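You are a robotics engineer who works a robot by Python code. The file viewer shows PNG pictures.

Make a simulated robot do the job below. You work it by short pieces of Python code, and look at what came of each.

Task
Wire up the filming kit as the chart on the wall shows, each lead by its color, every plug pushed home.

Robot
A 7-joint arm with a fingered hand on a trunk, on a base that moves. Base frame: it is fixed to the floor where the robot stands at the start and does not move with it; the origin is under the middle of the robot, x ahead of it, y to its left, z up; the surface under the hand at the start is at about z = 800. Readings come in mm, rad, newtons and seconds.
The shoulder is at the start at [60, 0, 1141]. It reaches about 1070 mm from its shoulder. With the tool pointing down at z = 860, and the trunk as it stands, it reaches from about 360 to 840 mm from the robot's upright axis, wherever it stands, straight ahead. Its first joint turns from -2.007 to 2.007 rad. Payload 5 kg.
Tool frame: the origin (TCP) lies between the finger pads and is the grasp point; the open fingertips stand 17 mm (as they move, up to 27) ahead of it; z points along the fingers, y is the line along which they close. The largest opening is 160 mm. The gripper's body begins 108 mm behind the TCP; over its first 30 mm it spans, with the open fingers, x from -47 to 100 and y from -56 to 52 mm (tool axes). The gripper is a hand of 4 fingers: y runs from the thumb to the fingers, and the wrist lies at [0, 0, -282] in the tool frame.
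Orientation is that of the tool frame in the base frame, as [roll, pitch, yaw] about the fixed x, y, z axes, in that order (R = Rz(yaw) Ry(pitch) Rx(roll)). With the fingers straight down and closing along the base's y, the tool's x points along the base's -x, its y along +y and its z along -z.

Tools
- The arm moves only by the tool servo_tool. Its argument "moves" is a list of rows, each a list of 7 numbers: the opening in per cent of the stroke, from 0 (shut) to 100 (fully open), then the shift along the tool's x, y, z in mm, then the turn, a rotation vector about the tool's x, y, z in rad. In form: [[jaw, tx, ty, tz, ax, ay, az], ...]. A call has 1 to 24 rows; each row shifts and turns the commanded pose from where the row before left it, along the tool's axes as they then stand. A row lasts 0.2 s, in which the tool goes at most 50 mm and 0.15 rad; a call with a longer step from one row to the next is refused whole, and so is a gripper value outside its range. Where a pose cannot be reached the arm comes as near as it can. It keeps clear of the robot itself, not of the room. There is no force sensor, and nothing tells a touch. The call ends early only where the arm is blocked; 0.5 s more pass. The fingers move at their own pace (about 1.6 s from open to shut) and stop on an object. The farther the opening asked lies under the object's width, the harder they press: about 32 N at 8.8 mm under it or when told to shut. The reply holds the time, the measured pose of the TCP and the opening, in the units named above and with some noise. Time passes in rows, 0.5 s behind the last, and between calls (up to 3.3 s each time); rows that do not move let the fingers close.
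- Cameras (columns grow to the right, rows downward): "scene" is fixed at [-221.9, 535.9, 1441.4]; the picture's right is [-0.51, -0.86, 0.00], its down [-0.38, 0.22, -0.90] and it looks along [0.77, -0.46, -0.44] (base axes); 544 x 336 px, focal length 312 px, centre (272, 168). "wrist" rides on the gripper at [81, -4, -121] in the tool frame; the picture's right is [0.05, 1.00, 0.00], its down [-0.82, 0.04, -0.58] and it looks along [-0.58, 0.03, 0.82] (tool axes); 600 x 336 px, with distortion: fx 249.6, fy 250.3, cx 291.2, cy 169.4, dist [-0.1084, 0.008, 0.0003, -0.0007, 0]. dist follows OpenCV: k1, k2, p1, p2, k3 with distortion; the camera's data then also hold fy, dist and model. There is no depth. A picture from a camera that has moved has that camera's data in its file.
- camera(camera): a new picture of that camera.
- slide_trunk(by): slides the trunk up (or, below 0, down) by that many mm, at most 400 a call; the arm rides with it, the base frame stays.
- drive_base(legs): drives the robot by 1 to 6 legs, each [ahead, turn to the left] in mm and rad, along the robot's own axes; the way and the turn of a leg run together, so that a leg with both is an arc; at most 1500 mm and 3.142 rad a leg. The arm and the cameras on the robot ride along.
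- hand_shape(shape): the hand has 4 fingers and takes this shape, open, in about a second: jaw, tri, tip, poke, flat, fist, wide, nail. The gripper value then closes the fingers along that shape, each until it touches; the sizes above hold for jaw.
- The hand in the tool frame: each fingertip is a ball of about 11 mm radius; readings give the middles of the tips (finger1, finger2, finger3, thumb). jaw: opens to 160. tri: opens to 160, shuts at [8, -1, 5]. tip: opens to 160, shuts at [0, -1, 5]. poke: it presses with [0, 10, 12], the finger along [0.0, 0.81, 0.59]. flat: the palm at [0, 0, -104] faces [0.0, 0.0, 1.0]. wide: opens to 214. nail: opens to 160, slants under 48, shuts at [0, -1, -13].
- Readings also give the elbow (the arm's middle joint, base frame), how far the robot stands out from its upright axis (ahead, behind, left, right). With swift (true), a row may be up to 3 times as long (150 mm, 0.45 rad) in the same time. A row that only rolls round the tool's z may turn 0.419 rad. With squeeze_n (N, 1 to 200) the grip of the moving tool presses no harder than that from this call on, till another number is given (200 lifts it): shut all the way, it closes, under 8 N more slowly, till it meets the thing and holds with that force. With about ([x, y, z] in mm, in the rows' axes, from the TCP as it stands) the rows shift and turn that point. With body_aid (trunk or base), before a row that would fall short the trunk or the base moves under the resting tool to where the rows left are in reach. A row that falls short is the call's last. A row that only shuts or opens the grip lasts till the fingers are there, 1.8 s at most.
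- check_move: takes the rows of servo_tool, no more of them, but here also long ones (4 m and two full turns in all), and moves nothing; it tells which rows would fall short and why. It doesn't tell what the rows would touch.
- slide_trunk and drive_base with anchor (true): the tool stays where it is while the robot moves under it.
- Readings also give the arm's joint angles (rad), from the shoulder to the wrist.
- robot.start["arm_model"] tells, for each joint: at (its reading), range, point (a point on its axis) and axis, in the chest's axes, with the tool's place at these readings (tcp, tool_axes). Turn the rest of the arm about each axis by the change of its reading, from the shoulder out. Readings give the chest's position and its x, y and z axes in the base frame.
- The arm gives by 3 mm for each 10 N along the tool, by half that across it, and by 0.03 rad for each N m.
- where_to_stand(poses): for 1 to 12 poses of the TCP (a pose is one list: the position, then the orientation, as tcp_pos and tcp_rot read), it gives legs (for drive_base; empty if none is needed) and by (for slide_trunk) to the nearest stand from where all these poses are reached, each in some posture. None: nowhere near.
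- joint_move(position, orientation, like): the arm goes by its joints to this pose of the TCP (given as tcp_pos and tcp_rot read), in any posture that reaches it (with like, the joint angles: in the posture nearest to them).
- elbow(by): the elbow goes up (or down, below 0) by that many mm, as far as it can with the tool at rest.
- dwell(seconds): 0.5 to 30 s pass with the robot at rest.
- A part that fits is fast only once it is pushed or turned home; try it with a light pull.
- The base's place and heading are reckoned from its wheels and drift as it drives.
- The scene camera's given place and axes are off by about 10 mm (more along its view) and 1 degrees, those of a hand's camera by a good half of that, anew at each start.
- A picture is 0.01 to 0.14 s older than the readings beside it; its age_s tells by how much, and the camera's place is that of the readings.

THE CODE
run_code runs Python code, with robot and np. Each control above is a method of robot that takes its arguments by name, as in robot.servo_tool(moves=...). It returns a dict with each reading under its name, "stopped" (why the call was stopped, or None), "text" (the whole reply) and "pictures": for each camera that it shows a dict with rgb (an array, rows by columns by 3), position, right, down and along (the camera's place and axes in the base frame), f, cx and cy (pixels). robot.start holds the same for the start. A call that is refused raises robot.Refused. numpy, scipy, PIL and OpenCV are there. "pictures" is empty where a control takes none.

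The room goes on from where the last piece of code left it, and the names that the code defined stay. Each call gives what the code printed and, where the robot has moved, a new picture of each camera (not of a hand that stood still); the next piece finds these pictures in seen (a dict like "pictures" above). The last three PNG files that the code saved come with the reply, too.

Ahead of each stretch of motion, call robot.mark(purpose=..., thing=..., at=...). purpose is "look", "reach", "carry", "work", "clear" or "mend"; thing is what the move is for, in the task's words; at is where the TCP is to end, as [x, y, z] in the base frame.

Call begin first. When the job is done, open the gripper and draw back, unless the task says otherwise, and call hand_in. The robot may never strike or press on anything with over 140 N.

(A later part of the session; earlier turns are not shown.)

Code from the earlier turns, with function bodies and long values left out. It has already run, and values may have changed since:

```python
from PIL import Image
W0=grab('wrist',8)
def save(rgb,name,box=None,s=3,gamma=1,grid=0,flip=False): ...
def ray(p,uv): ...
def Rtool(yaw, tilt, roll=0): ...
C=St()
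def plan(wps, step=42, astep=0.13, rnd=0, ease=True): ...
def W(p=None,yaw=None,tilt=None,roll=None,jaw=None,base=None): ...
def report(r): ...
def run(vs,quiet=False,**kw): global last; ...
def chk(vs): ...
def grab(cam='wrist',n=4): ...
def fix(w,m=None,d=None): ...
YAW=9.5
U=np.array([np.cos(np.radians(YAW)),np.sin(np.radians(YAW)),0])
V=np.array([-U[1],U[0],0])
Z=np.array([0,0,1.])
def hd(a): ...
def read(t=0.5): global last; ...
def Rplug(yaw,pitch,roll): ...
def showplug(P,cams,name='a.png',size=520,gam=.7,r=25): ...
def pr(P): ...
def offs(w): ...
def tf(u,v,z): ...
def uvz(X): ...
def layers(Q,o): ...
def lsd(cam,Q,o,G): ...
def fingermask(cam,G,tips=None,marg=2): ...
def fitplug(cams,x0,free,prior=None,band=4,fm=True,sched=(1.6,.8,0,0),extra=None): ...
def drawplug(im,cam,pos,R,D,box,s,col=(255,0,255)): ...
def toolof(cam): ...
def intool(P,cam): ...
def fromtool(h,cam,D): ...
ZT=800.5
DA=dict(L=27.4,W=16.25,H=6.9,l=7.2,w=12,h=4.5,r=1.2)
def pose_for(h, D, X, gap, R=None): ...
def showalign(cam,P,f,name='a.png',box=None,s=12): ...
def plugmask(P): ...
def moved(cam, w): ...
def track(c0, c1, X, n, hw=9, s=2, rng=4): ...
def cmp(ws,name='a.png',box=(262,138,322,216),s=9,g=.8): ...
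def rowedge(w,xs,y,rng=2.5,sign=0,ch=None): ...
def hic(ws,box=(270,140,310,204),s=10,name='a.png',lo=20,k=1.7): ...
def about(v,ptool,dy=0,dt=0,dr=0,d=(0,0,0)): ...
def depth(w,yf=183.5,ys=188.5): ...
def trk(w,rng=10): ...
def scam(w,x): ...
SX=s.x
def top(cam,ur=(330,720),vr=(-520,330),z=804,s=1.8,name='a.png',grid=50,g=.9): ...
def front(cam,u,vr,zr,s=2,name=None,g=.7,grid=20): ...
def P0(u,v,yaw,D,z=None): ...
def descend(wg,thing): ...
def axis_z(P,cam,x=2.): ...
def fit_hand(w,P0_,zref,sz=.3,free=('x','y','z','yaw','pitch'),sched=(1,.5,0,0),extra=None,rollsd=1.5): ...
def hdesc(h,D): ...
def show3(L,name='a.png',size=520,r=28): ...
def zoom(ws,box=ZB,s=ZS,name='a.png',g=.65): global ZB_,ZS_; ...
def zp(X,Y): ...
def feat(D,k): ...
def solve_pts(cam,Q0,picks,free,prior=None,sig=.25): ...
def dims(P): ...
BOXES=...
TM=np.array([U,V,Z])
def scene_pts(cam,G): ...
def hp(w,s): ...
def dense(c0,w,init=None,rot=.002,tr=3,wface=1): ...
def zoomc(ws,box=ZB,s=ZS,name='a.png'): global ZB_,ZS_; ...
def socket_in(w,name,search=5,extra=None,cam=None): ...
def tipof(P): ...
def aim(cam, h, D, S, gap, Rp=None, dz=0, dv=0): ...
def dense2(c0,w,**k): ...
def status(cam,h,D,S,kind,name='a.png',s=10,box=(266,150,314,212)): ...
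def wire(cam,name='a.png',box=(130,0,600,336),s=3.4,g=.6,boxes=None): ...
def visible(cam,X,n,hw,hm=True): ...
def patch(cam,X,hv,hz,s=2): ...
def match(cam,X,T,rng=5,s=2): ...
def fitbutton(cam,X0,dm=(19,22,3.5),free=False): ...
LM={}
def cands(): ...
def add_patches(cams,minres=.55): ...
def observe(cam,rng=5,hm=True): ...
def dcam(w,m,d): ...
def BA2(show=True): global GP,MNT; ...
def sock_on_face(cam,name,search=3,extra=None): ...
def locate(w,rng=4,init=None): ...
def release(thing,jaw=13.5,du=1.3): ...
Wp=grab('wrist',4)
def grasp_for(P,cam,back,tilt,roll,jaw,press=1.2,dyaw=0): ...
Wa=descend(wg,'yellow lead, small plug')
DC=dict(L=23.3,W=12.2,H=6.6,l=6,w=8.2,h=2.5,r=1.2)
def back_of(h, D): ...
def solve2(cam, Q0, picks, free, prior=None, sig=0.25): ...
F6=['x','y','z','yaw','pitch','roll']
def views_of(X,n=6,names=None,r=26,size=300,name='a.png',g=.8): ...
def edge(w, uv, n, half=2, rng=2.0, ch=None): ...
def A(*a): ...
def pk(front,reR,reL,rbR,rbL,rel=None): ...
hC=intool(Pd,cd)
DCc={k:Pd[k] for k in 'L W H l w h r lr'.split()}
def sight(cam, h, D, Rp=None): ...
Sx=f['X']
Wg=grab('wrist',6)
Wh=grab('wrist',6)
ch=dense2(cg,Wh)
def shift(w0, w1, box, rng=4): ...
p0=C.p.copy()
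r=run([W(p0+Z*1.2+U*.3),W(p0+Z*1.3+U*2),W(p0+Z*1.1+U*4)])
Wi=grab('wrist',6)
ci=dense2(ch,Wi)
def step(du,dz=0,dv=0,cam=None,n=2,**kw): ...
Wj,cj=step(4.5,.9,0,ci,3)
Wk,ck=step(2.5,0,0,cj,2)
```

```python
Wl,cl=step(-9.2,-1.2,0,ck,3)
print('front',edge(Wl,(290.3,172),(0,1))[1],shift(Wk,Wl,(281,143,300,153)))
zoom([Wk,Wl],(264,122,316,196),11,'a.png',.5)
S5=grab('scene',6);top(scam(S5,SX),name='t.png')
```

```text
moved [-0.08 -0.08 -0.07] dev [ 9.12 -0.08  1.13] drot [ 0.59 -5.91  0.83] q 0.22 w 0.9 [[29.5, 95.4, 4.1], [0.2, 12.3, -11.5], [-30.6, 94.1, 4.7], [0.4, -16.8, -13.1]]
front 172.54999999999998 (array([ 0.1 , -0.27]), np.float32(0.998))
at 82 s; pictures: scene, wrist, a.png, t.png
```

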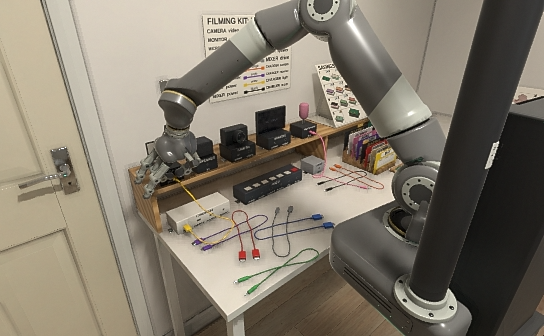

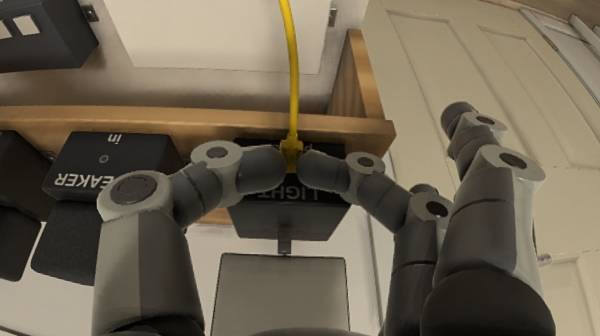

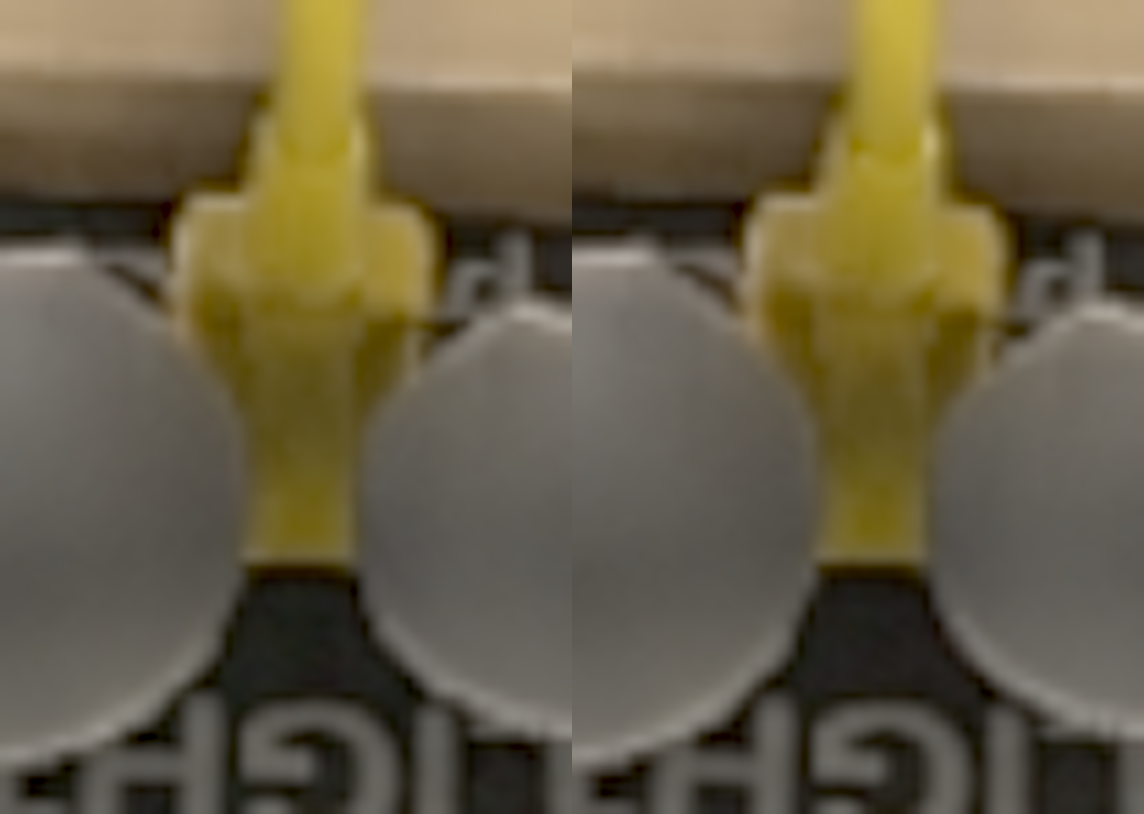

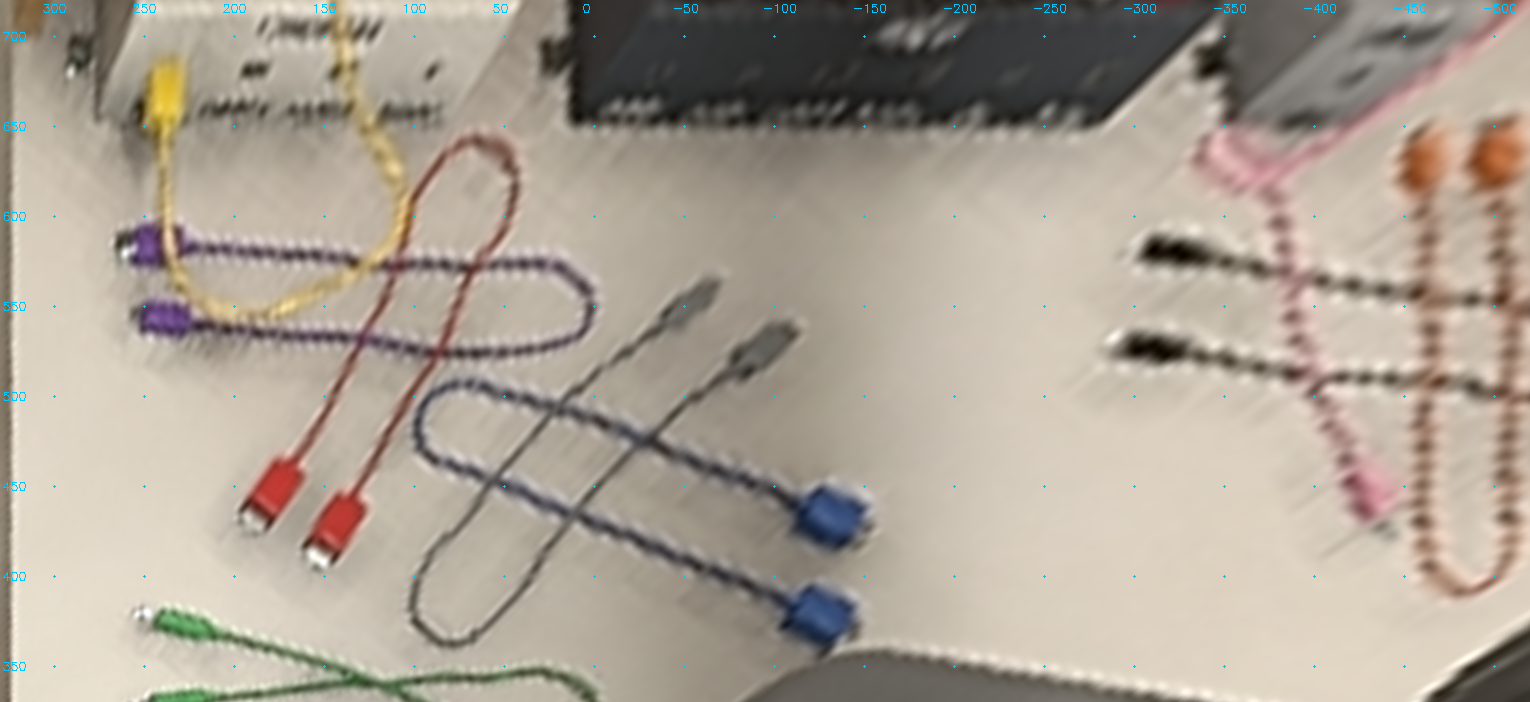

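```python
for k in ['W0','W1','W2','W3','W4','W5','W6','W7','W8','W9','W10','W11','W22','W23','W24','W25','W26','W27','Wo','Wp']:
    w=globals()[k];print(k,w['rd'].get('shape'),w['rd']['gripper_width'],w['rd']['clock'],w['rd']['fingertips'][1],w['rd']['fingertips'][3]) if 'rd' in w else print(k,'-')
a=save(Wa['rgb'],None,(190,125,400,205),7,.6);b=save(Wp['rgb'],None,(190,125,400,205),7,.6)
Image.fromarray(np.vstack([a,b])).save('a.png')
save(W0['rgb'],'b.png',(0,0,600,336),2.5,.6)
```

```text
W0 jaw 160.0 0.0 [-0.8, 90.1, 7.5] [-0.7, -92.0, 4.3]
W1 nail 33.8 4.3 [-0.5, 24.3, -14.2] [0.4, -28.3, -14.5]
W2 tip 21.9 8.1 [0.1, 19.8, 6.0] [-0.3, -24.3, 3.5]
W3 tip 22.7 9.2 [0.5, 22.2, 6.6] [-0.3, -24.3, 3.5]
W4 tip 11.9 9.9 [0.6, 14.5, 6.5] [-0.3, -21.2, 4.1]
W5 tip 0.0 11.5 [0.0, 8.0, 6.2] [0.6, -12.0, 4.3]
W6 nail 26.6 15.4 [0.1, 21.9, -11.7] [0.8, -27.9, -13.9]
W7 nail 24.7 16.7 [0.4, 22.5, -12.8] [0.9, -24.4, -14.0]
W8 nail 12.4 18.1 [0.2, 15.1, -11.8] [0.3, -19.0, -14.1]
W9 nail 9.8 20.2 [-0.2, 13.4, -11.7] [0.2, -18.9, -14.4]
W10 nail 9.8 22.2 [-0.2, 13.4, -11.7] [0.2, -18.9, -14.4]
W11 nail 8.4 23.0 [-0.2, 13.4, -11.7] [-0.6, -18.6, -14.2]
W22 nail 4.7 33.9 [0.3, 15.3, -10.7] [-0.9, -17.1, -12.7]
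W23 nail 4.8 34.3 [0.3, 15.3, -10.7] [-0.9, -17.1, -12.7]
W24 nail 4.7 35.0 [0.3, 15.3, -10.7] [-0.9, -17.1, -12.7]
W25 nail 27.5 38.2 [0.2, 23.8, -12.2] [0.2, -26.0, -15.1]
W26 nail 21.5 41.0 [-0.8, 20.9, -12.4] [-0.4, -24.0, -12.8]
W27 nail 21.5 43.3 [-0.8, 20.9, -12.4] [-0.4, -24.0, -12.8]
Wo nail 0.0 62.2 [-0.5, 9.9, -9.6] [-0.4, -14.1, -12.9]
Wp nail 22.0 67.4 [-0.1, 20.9, -11.8] [0.3, -24.2, -13.6]
at 82 s; pictures: a.png, b.png
```

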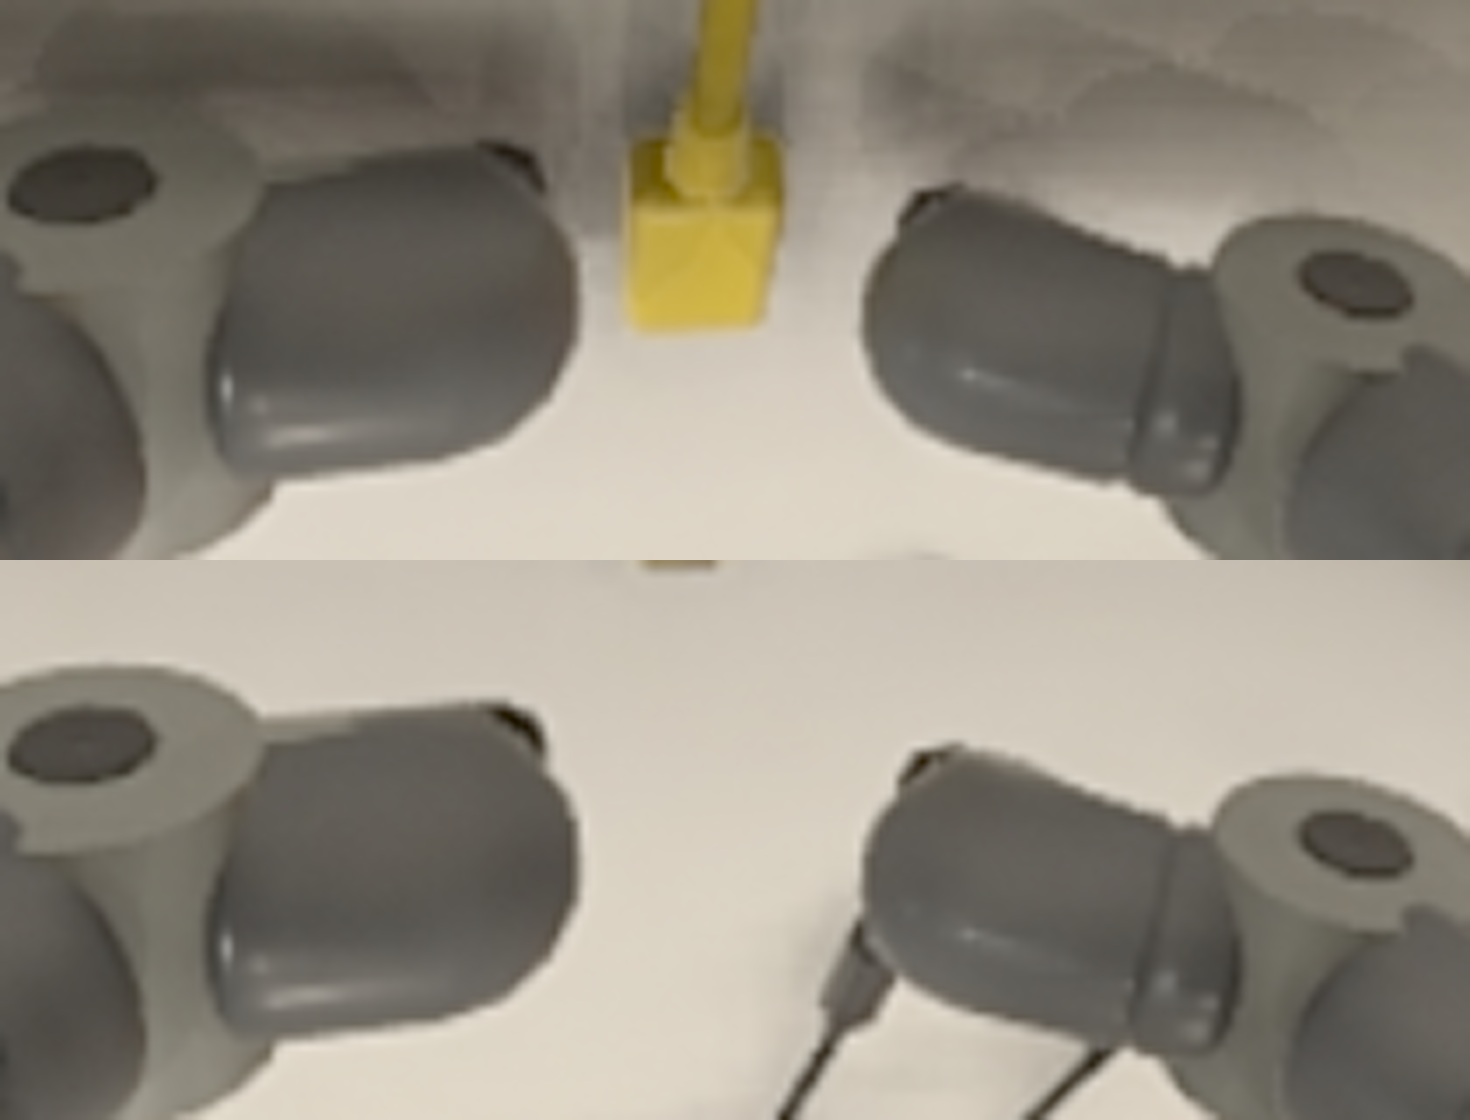

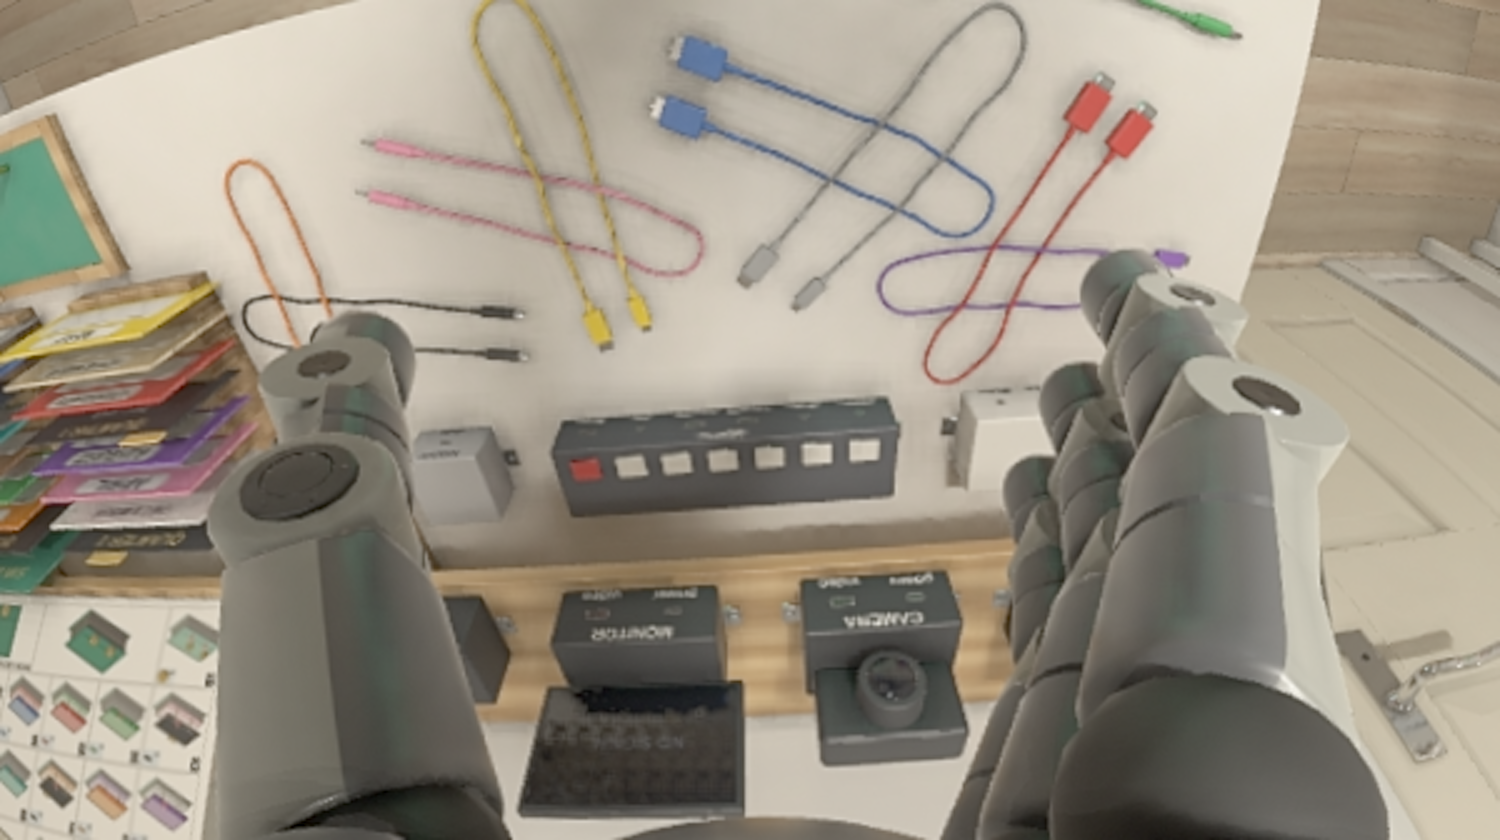

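```python
scm=scam(S5,SX)
im=top(scm,(490,590),(-140,-20),804,7,name=None,grid=20);im0=top(fix(W0),(490,590),(-140,-20),804,7,name=None,grid=20)
Image.fromarray(np.hstack([im,im0])).save('a.png')
# knuckle positions in the tool frame, from their discs (at x=+13)
pt,Rt=toolof(fix(Wa));o=Rt.T@(fix(Wa)['position']-pt)
for nm,uv,x in(('thumb knuckle',(201.3,150.8),14),('finger knuckle',(383.5,165),12)):
    d=Rt.T@ray(fix(Wa),A(*uv));print(nm,o+d*(x-o[0])/d[0],Wa['rd']['fingertips'])
pt,Rt=toolof(fix(Wl));o=Rt.T@(fix(Wl)['position']-pt)
for nm,uv,x in(('thumb k1',(217,153),14),('thumb k2',(127,187),16),('f2 k1',(366,162),12),('f2 k2',(437,208),13),('f1 k1',(484,120),42),('f1 k2',(513,159),43)):
    d=Rt.T@ray(fix(Wl),A(*uv));print(nm,o+d*(x-o[0])/d[0])
```

```text
thumb knuckle [ 14.   -45.59 -21.12] [[30.7, 124.0, -14.4], [-0.1, 20.9, -11.8], [-30.0, 123.4, -13.7], [0.3, -24.2, -13.6]]
finger knuckle [ 12.    45.13 -20.42] [[30.7, 124.0, -14.4], [-0.1, 20.9, -11.8], [-30.0, 123.4, -13.7], [0.3, -24.2, -13.6]]
thumb k1 [ 14.   -37.54 -22.27]
thumb k2 [ 16.   -64.94 -53.56]
f2 k1 [ 12.    36.39 -18.7 ]
f2 k2 [ 13.    58.78 -51.8 ]
f1 k1 [ 42.    85.32 -23.15]
f1 k2 [ 43.    71.06 -59.54]
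at 82 s; pictures: a.png
```

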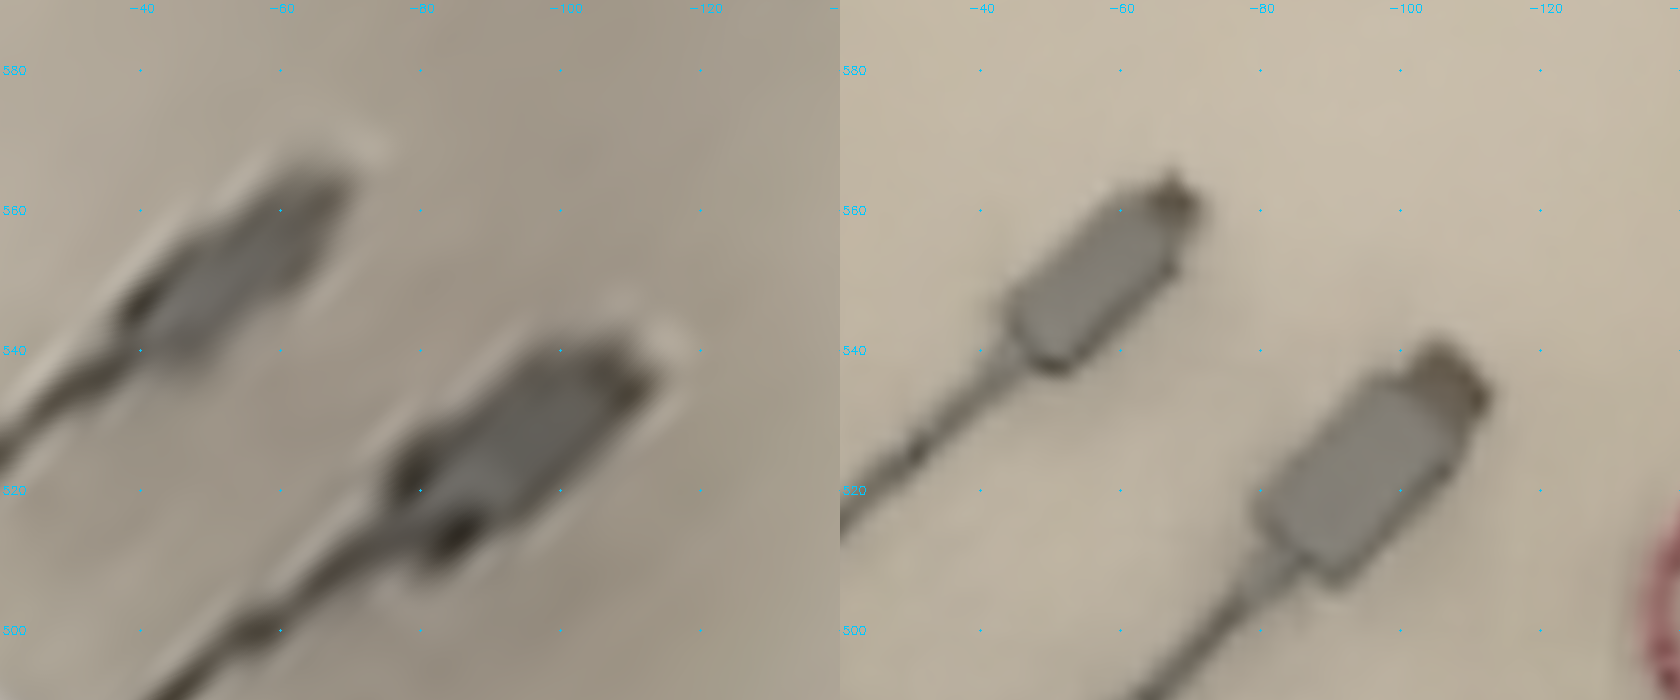

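```python
def hover_for(P,back,tilt,roll=0,jaw=13.5,h=42,turn=0):
    pos,R=pr(P);g=pos-(P['L']-back)*R[:,0];yaw=P['yaw']+turn
    return W(np.r_[g[:2]-(Rtool(yaw,tilt,roll)@[0,-1.7,-2])[:2],ZT+2+h],yaw,tilt,roll,jaw)
release('yellow lead, USB-C plug')
Pe=P0(532,-102,-44,DA);wh=hover_for(Pe,5,10,2)
p=C.p.copy()
vs=plan([W(p+Z*38-U*18),W(tf(570,110,1020),yaw=-10,tilt=16),W(wh[:3]+Z*45+V*12,base=wh),wh],step=45,astep=.13,rnd=45)
chk(vs)
run(vs[:2],quiet=True) if False else None
robot.mark(purpose='reach',thing='grey lead, USB-A plug',at=list((wh[:3]-Z*42).round()))
run(vs)
Wm=grab('wrist',5);cm=locate(Wm);print(cm['n'],uvz(toolof(cm)[0]-Wm['cmd'][:3]),cm['sd'])
PA=fitplug([cm],dict(Pe),['x','y','yaw']);print(uvz(PA['pos']),PA['yaw']-YAW,PA['rms'],PA['sd']);showplug(PA,[cm],size=700)
```

```text
opened 13.1 [[29.4, 99.3, 1.9], [-0.2, 18.2, -11.0], [-29.9, 98.8, 2.8], [-0.1, -22.0, -13.1]]
22.9
every row is in reach
fingertips at the last pose, as now bent (base frame): [[568.0, 119.0, 856.0], [535.0, 20.0, 858.0], [617.0, 88.0, 870.0], [509.0, -18.0, 858.0]]
t 86.7 tcp [524.4, 2.7, 845.4] err [0.03 1.55 0.9 ] roterr(mrad) [-2.  4. -1.] w 21.8 stop None
17 [-0.21  0.81  0.41] [0.56 0.34 0.4 ]
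[ 533.87 -103.68  803.95] -54.9728557912095 0.4446429344903041 {'x': 0.08, 'y': 0.08, 'yaw': 0.25}
at 87 s; pictures: scene, wrist, a.png
```

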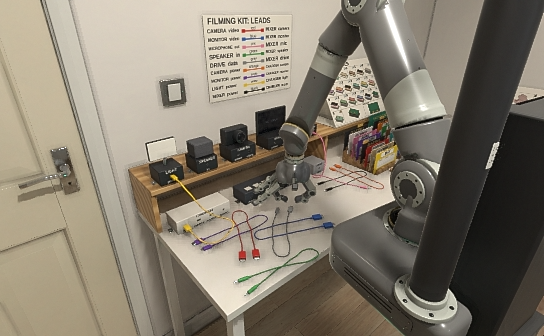

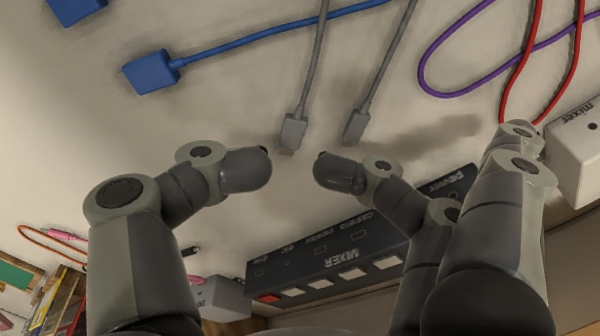

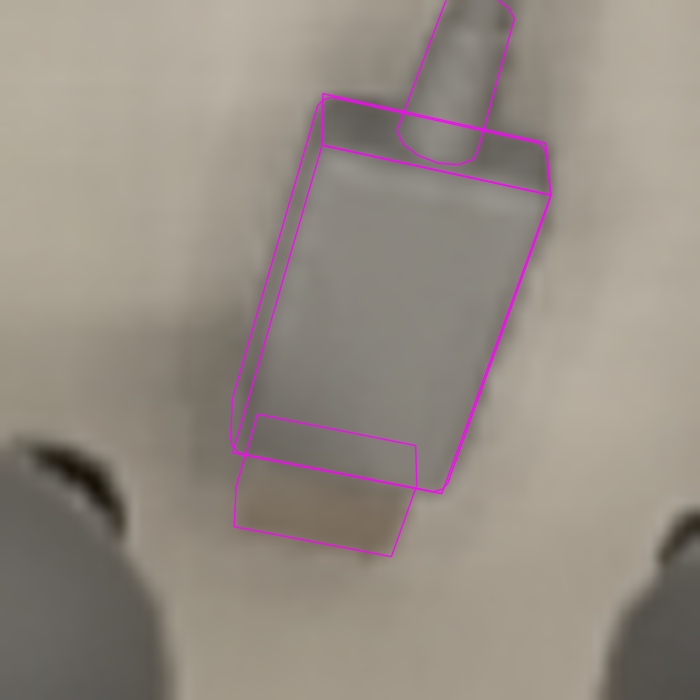

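```python
PA2=fitplug([cm],dict(PA),['x','y','yaw','L','W','l'],sched=(0,0));print({k:round(float(PA2[k]),2) for k in 'L W H l rms'.split()})
PGC=fitplug([cm],P0(559,-65,-47,DC),['x','y','yaw']);print(uvz(PGC['pos']),PGC['yaw']-YAW,PGC['rms'])
wg=grasp_for(PA,cm,5,10,2,11.5,press=-.3);print(wg)
Rg=Rtool(*wg[3:6]);print('C in tool',[np.round(Rg.T@(PGC['pos']+PGC['R']@np.array(q)-wg[:3]),1) for q in((0,-6,3.4),(-23,-6,3.4))])
Wa=descend(wg,'grey lead, USB-A plug')
ca=dense2(cm,Wa);print(ca['dev'],ca['drot']);hA0=intool(PA,ca);hdesc(hA0,PA);print(back_of(hA0,PA),axis_z(PA,ca))
showplug(PA,[ca],size=700)
```

```text
{'L': 27.21, 'W': 16.32, 'H': 6.9, 'l': 7.86, 'rms': 0.44}
[558.43 -62.83 803.8 ] -53.64782929896108 0.4598086910000526
[529.8    2.05 803.11 -45.47  10.     2.    11.5 ]
C in tool [array([-2.5, 36.2, -2.4]), array([20.1, 35.7, -6.4])]
t 88.0 tcp [530.1, 1.7, 804.5] err [ 0.3  -0.35  1.39] roterr(mrad) [-2.  1. -2.] w 18.3 stop None
[[30.7, 125.0, -15.2], [0.4, 20.6, -12.3], [-30.2, 123.6, -14.0], [0.3, -22.1, -13.0]]
[ 0.4  -2.26  1.81] [-2.23 -1.97 -1.48]
front [-19.36  -0.98   4.81] tip [-26.45  -0.98   6.07] rel yaw 0.0 pitch -10.1 roll -1.8
(np.float64(5.40017125355125), np.float64(13.108038467751399)) 1.008591119443297
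at 88 s; pictures: scene, wrist, a.png
```

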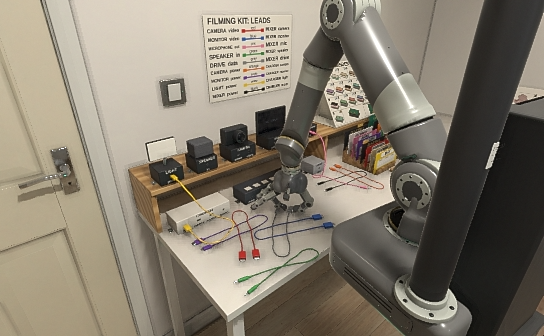

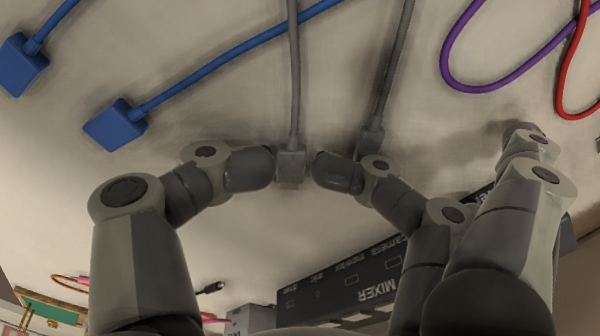

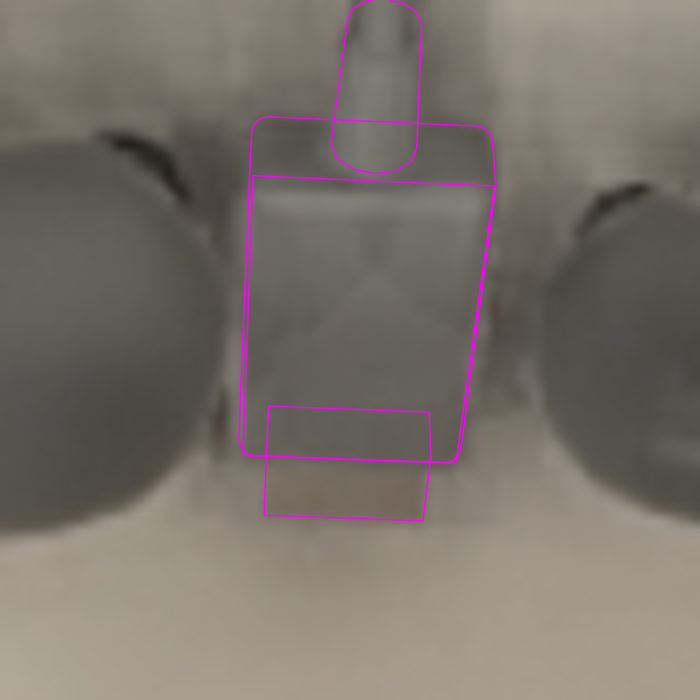

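```python
ca2=locate(Wa);print(ca2['n'],ca2['sd'],uvz(ca2['position']-ca['position']))
Pa=fitplug([ca],dict(PA),['x','y','yaw'],sched=(.8,0,0));print(Pa['rms'],uvz(Pa['pos']-PA['pos']),Pa['yaw']-PA['yaw'])
hA0=intool(Pa,ca);hdesc(hA0,Pa);print(back_of(hA0,Pa),axis_z(Pa,ca))
Pa_=fitplug([ca],dict(Pa),['x','y','z','yaw'],sched=(0,0));print(Pa_['rms'],uvz(Pa_['pos']-PA['pos']),Pa_['sd'])
showplug(Pa,[ca],size=700)
```

```text
14 [0.57 0.38 0.36] [ 0.51 -0.1  -0.6 ]
0.4583290121417065 [0.42 0.09 0.  ] 1.1132503071638098
front [-19.52  -0.59   4.85] tip [-26.61  -0.45   6.11] rel yaw 1.1 pitch -10.1 roll -1.6
(np.float64(5.1975635562136375), np.float64(13.108084284994261)) 1.0074932993884342
0.4590262104619077 [0.25 0.29 0.31] {'x': 0.36, 'y': 0.32, 'z': 0.48, 'yaw': 0.32}
at 88 s; pictures: a.png
```

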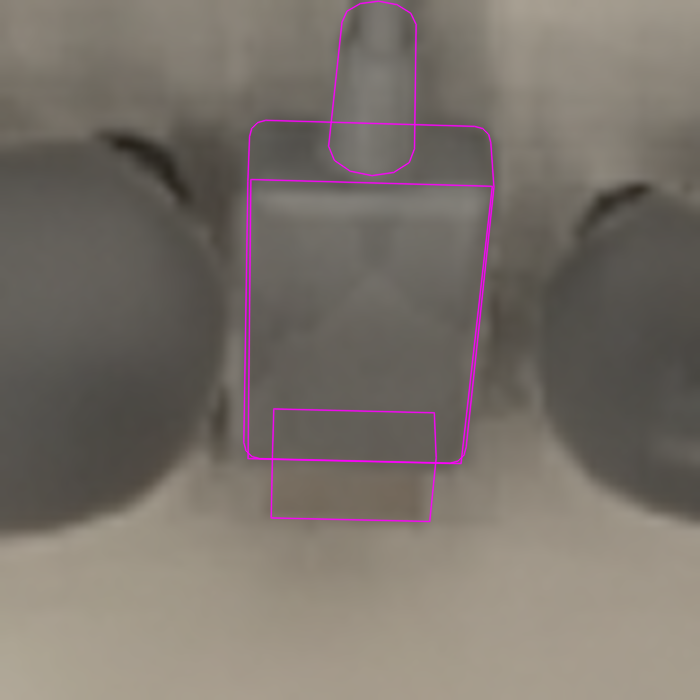

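```python
fw=hd(C.yaw);p1=C.p-fw*1.8-Z*1.5
r=run([W(p1),W(p1,jaw=0),W(p1,jaw=0)],squeeze_n=14);print(r['fingertips'])
Wb=grab('wrist',4);cb=dense2(ca,Wb);print(cb['dev'],cb['drot'])
r=run([W(),W()],squeeze_n=200);print(r['fingertips'])
Wc=grab('wrist',4);cc=dense2(cb,Wc);print(cc['dev'],cc['drot'])
r=read(1.5);report(r);print(r['fingertips'])
Wd=grab('wrist',4);cd=dense2(cc,Wd);print(cd['dev'],cd['drot'])
zoom([Wa,Wb,Wc,Wd],(268,132,314,196),8,'a.png',.7)
```

```text
t 89.5 tcp [528.3, 3.2, 804.1] err [-0.23 -0.13  2.49] roterr(mrad) [-2.  1. -2.] w 9.9 stop None
[[29.9, 115.2, -8.0], [0.2, 14.7, -11.9], [-29.6, 113.0, -5.9], [-0.1, -18.4, -14.0]]
[-0.53  0.43  1.21] [-0.38 -0.21  0.54]
t 90.4 tcp [528.6, 3.5, 804.4] err [0.07 0.17 2.79] roterr(mrad) [ 2. -3.  1.] w 8.6 stop None
[[30.2, 113.7, -6.0], [0.2, 14.7, -11.9], [-29.8, 113.8, -5.1], [-0.1, -18.4, -14.0]]
[0.36 0.31 0.29] [ 3.25 -3.4   0.06]
t 91.9 tcp [530.2, 4.7, 804.4] err [1.67 1.37 2.79] roterr(mrad) [ 9. -6. -1.] w 6.8 stop None
[[30.3, 109.6, -3.5], [0.6, 14.5, -10.8], [-30.1, 100.5, 1.7], [0.2, -18.2, -12.9]]
[0.49 0.6  0.67] [ 6.04 -5.82  0.52]
at 92 s; pictures: scene, wrist, a.png
```

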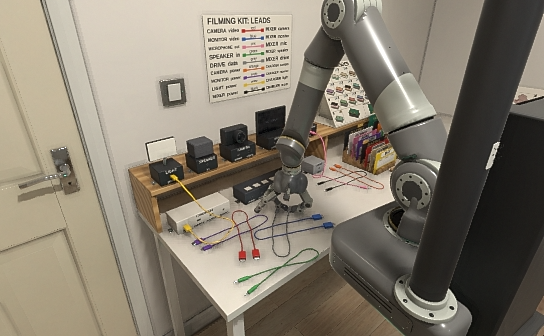

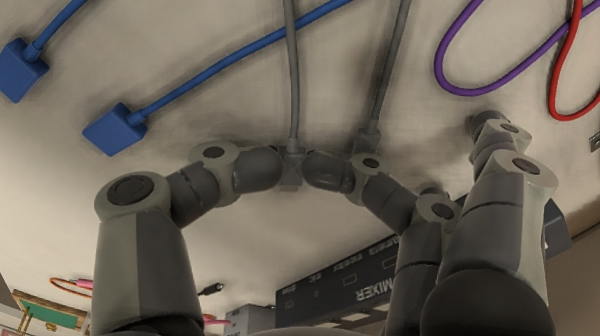

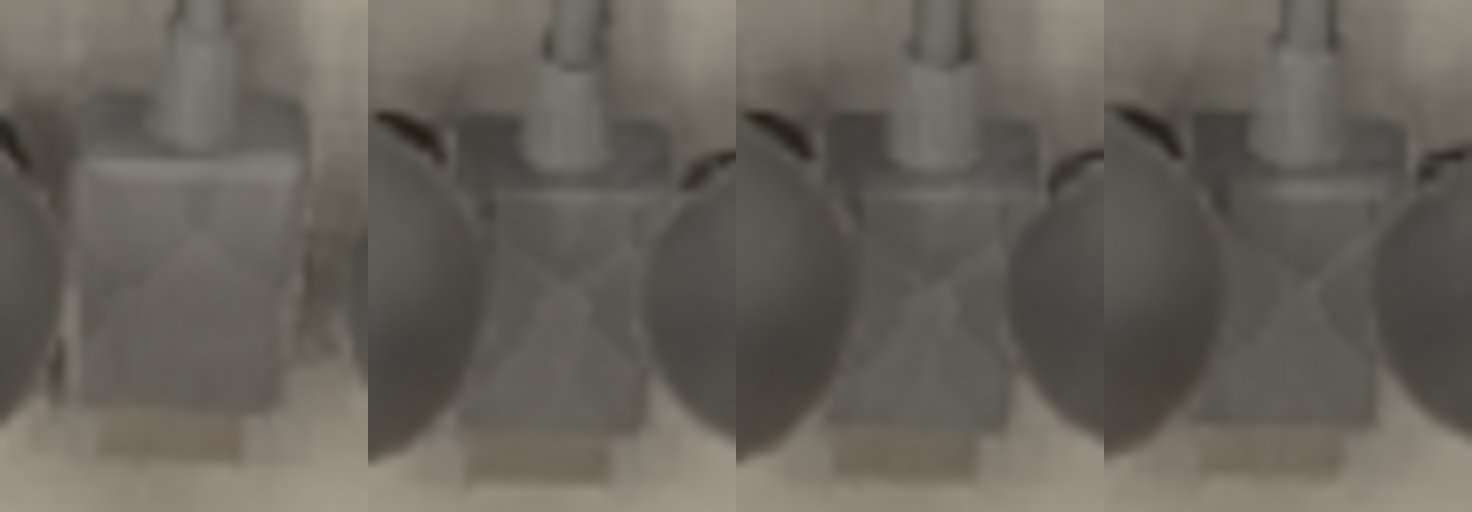

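```python
robot.mark(purpose='carry',thing='grey lead, USB-A plug to MIXER drive',at=list(tf(620,-262,826).round()))
r=run([W(C.p+Z*6),W(C.p+Z*14),W(C.p+Z*24),W(C.p+Z*34)]);print(r['fingertips'])
We=grab('wrist',6);ce=locate(We);print(ce['n'],ce['sd'])
DAa=dict(DA,l=8.0,L=27.3)
Q=fromtool(intool(Pa,ca),ce,DAa)
def pri(z0,s,cam):
    def f(Q):
        Q=dict(Q);Q['pos'],Q['R']=pr(Q);return [(axis_z(Q,cam)-z0)/s]
    return f
Pe=fitplug([ce],Q,F6,pri(1.5,1,ce));hA=intool(Pe,ce);hdesc(hA,Pe);print(Pe['rms'],Pe['sd'],back_of(hA,Pe),axis_z(Pe,ce))
showplug(Pe,[ce],size=700,name='b.png');zoom([Wd,We],(268,132,314,196),14,'a.png',.7)
```

```text
t 93.3 tcp [528.7, 1.6, 835.8] err [ 0.17 -1.73  0.19] roterr(mrad) [-1.  0. -1.] w 6.0 stop None
[[29.9, 94.7, 5.1], [-0.3, 14.8, -10.3], [-29.8, 94.8, 4.2], [0.2, -18.2, -12.9]]
13 [0.69 0.42 0.45]
front [-21.25  -1.02   5.27] tip [-29.12  -0.99   6.68] rel yaw 0.2 pitch -10.1 roll 1.4
0.5497469828347981 {'x': 0.5, 'y': 0.43, 'z': 0.58, 'yaw': 0.26, 'pitch': 0.49, 'roll': 0.88} (np.float64(3.3503099046380207), np.float64(13.306207379857216)) 1.13313729332745
at 93 s; pictures: scene, wrist, b.png, a.png
```

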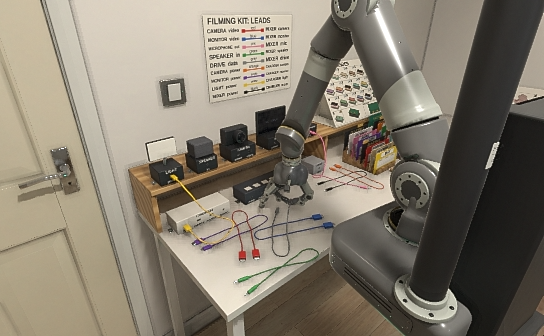

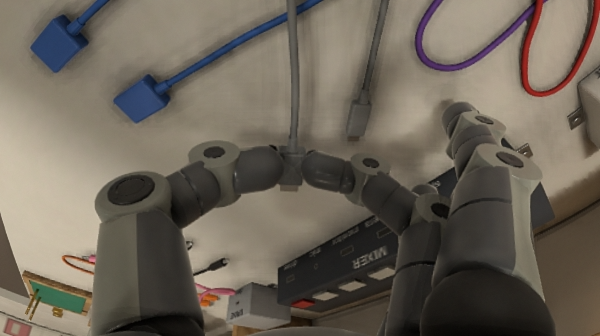

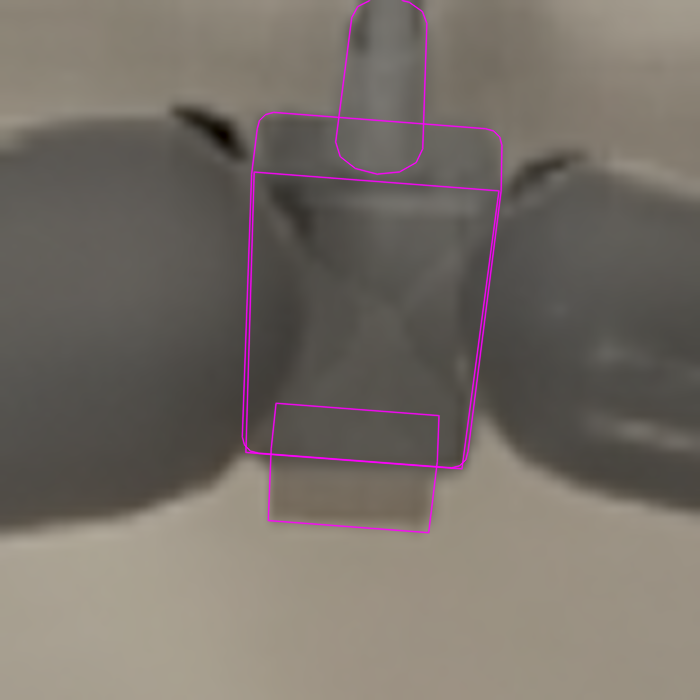

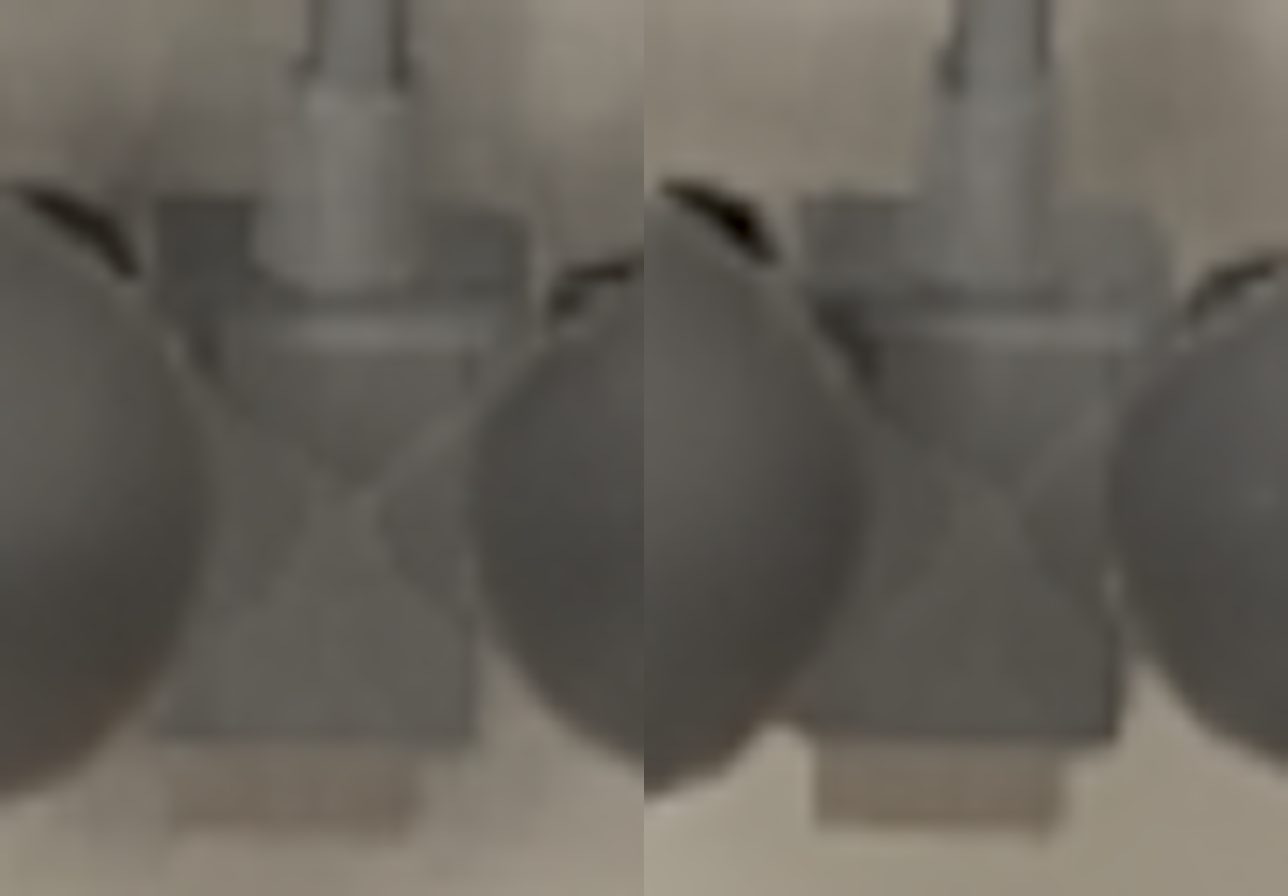

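```python
print(BOXES)
def spheres(grip=True,op=0):
    L=[]
    for x,n in((30,'f1'),(-30,'f3')):
        L+=[(n,(x,94.8,4.6),11),(n+'k1',(x,85,-23),13),(n+'k2',(x,71,-60),14.5),(n+'b',(x,50,-100),17)] if grip else [(n,(x,124,-14),11),(n+'k1',(x,106,-37),13),(n+'k2',(x,82,-66),14.5),(n+'b',(x,50,-100),17)]
    L+=[('f2',(0,14+op,-11),11),('f2k1',(0,38+op,-19.5),13),('f2k2',(0,60+op*.7,-52),14),('th',(0,-18-op,-13),12.8),('thk1',(0,-39-op,-22),14.5),('thk2',(0,-66-op*.7,-54),17)]
    L+=[('palm',(x,y,z),8) for x in(-42,-10,30) for y in(-48,0,44) for z in(-112,-140,-165)]+[('cam',(92,y,z),8) for y in(-25,20) for z in(-112,-135)]
    L+=[('wrist',(0,0,z),50) for z in(-200,-240,-282)]
    return [l[0] for l in L],np.array([l[1] for l in L],float),np.array([l[2] for l in L],float)
OBST=[tuple(b) for b in BOXES]
def clear(vs,grip=True,op=0,extra=(),n=4,table=True):
    names,Pc,rr=spheres(grip,op);best={}
    vs=np.atleast_2d(vs)
    if len(vs)>1: vs=np.vstack([np.linspace(a,b,4)[:-1] for a,b in zip(vs[:-1],vs[1:])]+[vs[-1:]])
    for i,v in enumerate(vs):
        X=(v[:3]+Pc@Rtool(*v[3:6]).T)@TM.T
        for j,b in enumerate(list(OBST)+list(extra)):
            if not table and b[5]<805: continue
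            lo=np.array(b[0::2]);hi=np.array(b[1::2]);q=np.abs(X-(lo+hi)/2)-(hi-lo)/2;d=np.linalg.norm(np.maximum(q,0),axis=1)+np.minimum(q.max(1),0)-rr
            for k in np.where(d<25)[0]:
                if (names[k],j) not in best or d[k]<best[names[k],j][0]: best[names[k],j]=(round(d[k],1),round(i/3,1))
    print('clearance:',sorted([(float(v[0]),k[0],'box%d'%k[1],'row',v[1]) for k,v in best.items()])[:n])
Sx=LM['mixdrv']['X'];print(uvz(Sx))
for psi in(6,7,8,9,10,11,12):
    Rp=Rplug(YAW+psi,0,0);w=pose_for(hA,DAa,Sx,-3.3,Rp);print(psi,end=' ');clear(w,n=3)
```

```text
[(655.7, 735, -285.3, 9.5, 800.5, 848.5), (655.7, 735, 80, 276, 800.5, 848.5), (655.7, 735, -428, -355, 800.5, 848.5), (696, 850, -900, 322, 944.6, 959.6), (706.7, 786, -82.3, 25.6, 959.6, 1007.6), (706.7, 786, -259, -143.3, 959.6, 1007.6), (706.7, 786, -417, -329, 959.6, 1007.6), (706.7, 786, 84, 160, 959.6, 1007.6), (706.7, 786, 208, 284, 959.6, 1007.6), (300, 850, -1200, 322, 780, 802.5)]
[ 655.9  -257.55  823.8 ]
6 clearance: [(-5.3, 'f3', 'box0', 'row', 0.0), (-3.1, 'f3k1', 'box0', 'row', 0.0), (-0.3, 'f1', 'box9', 'row', 0.0)]
7 clearance: [(-3.6, 'f3', 'box0', 'row', 0.0), (-1.6, 'f3k1', 'box0', 'row', 0.0), (-0.3, 'f1', 'box9', 'row', 0.0)]
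8 clearance: [(-2.0, 'f3', 'box0', 'row', 0.0), (-0.3, 'f1', 'box9', 'row', 0.0), (-0.1, 'f3k1', 'box0', 'row', 0.0)]
9 clearance: [(-0.3, 'f1', 'box9', 'row', 0.0), (-0.3, 'f3', 'box0', 'row', 0.0), (1.3, 'f3k1', 'box0', 'row', 0.0)]
10 clearance: [(-0.3, 'f1', 'box9', 'row', 0.0), (1.4, 'f3', 'box0', 'row', 0.0), (2.8, 'f3k1', 'box0', 'row', 0.0)]
11 clearance: [(-0.3, 'f1', 'box9', 'row', 0.0), (3.0, 'f3', 'box0', 'row', 0.0), (4.3, 'f3k1', 'box0', 'row', 0.0)]
12 clearance: [(-0.3, 'f1', 'box9', 'row', 0.0), (4.7, 'f3', 'box0', 'row', 0.0), (5.7, 'f3k1', 'box0', 'row', 0.0)]
at 93 s; pictures: none, as the robot has not moved
```

```python
psi=9.5;Rp=Rplug(YAW+psi,0,0)
wp=pose_for(hA,DAa,Sx+Z*4,10,Rp);print(wp)
w1=W(tf(548,-170,850),yaw=-25,tilt=10,roll=1);w2=W(wp[:3]-hd(YAW+psi)*22+Z*6,base=wp)
vs=plan([w1,w2,wp],step=35,astep=.12,rnd=35);print(len(vs));clear(vs,n=5);chk(vs)
robot.mark(purpose='carry',thing='grey lead, USB-A plug to MIXER drive',at=list(wp[:3].round()))
r=run(vs);print(r['fingertips'])
Wf=grab('wrist',6);cf=locate(Wf);print(cf['n'],list(cf['ob']),uvz(toolof(cf)[0]-Wf['cmd'][:3]),cf['sd'])
P,im=status(cf,hA,DAa,Sx,'A',s=11,box=(262,140,322,215))
```

```text
[ 651.38 -157.66  829.24   18.8    10.1    -1.37    0.  ]
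11
clearance: [(3.7, 'f1', 'box9', 'row', 10.0), (13.7, 'f3', 'box0', 'row', 10.0), (14.2, 'f3', 'box9', 'row', 10.0), (15.7, 'f3k1', 'box0', 'row', 10.0)]
every row is in reach
fingertips at the last pose, as now bent (base frame): [[594.0, -78.0, 817.0], [645.0, -145.0, 840.0], [650.0, -58.0, 828.0], [655.0, -176.0, 843.0]]
t 96.1 tcp [651.8, -159.3, 828.7] err [ 0.42 -1.64 -0.54] roterr(mrad) [ 2. -5.  0.] w 4.8 stop None
[[30.5, 93.3, 5.1], [-0.3, 14.8, -10.3], [-30.1, 93.9, 4.9], [0.2, -18.2, -12.9]]
4 ['btn5', 'btn6', 'p-398_809', 'p-414_840'] [-0.37 -1.2   0.07] [0.23 0.18 0.19]
tip - socket (u,v,z) [-10.22  -2.89   4.24] yaw 9.4 pitch 0.3 roll -0.1
at 96 s; pictures: scene, wrist, a.png
```

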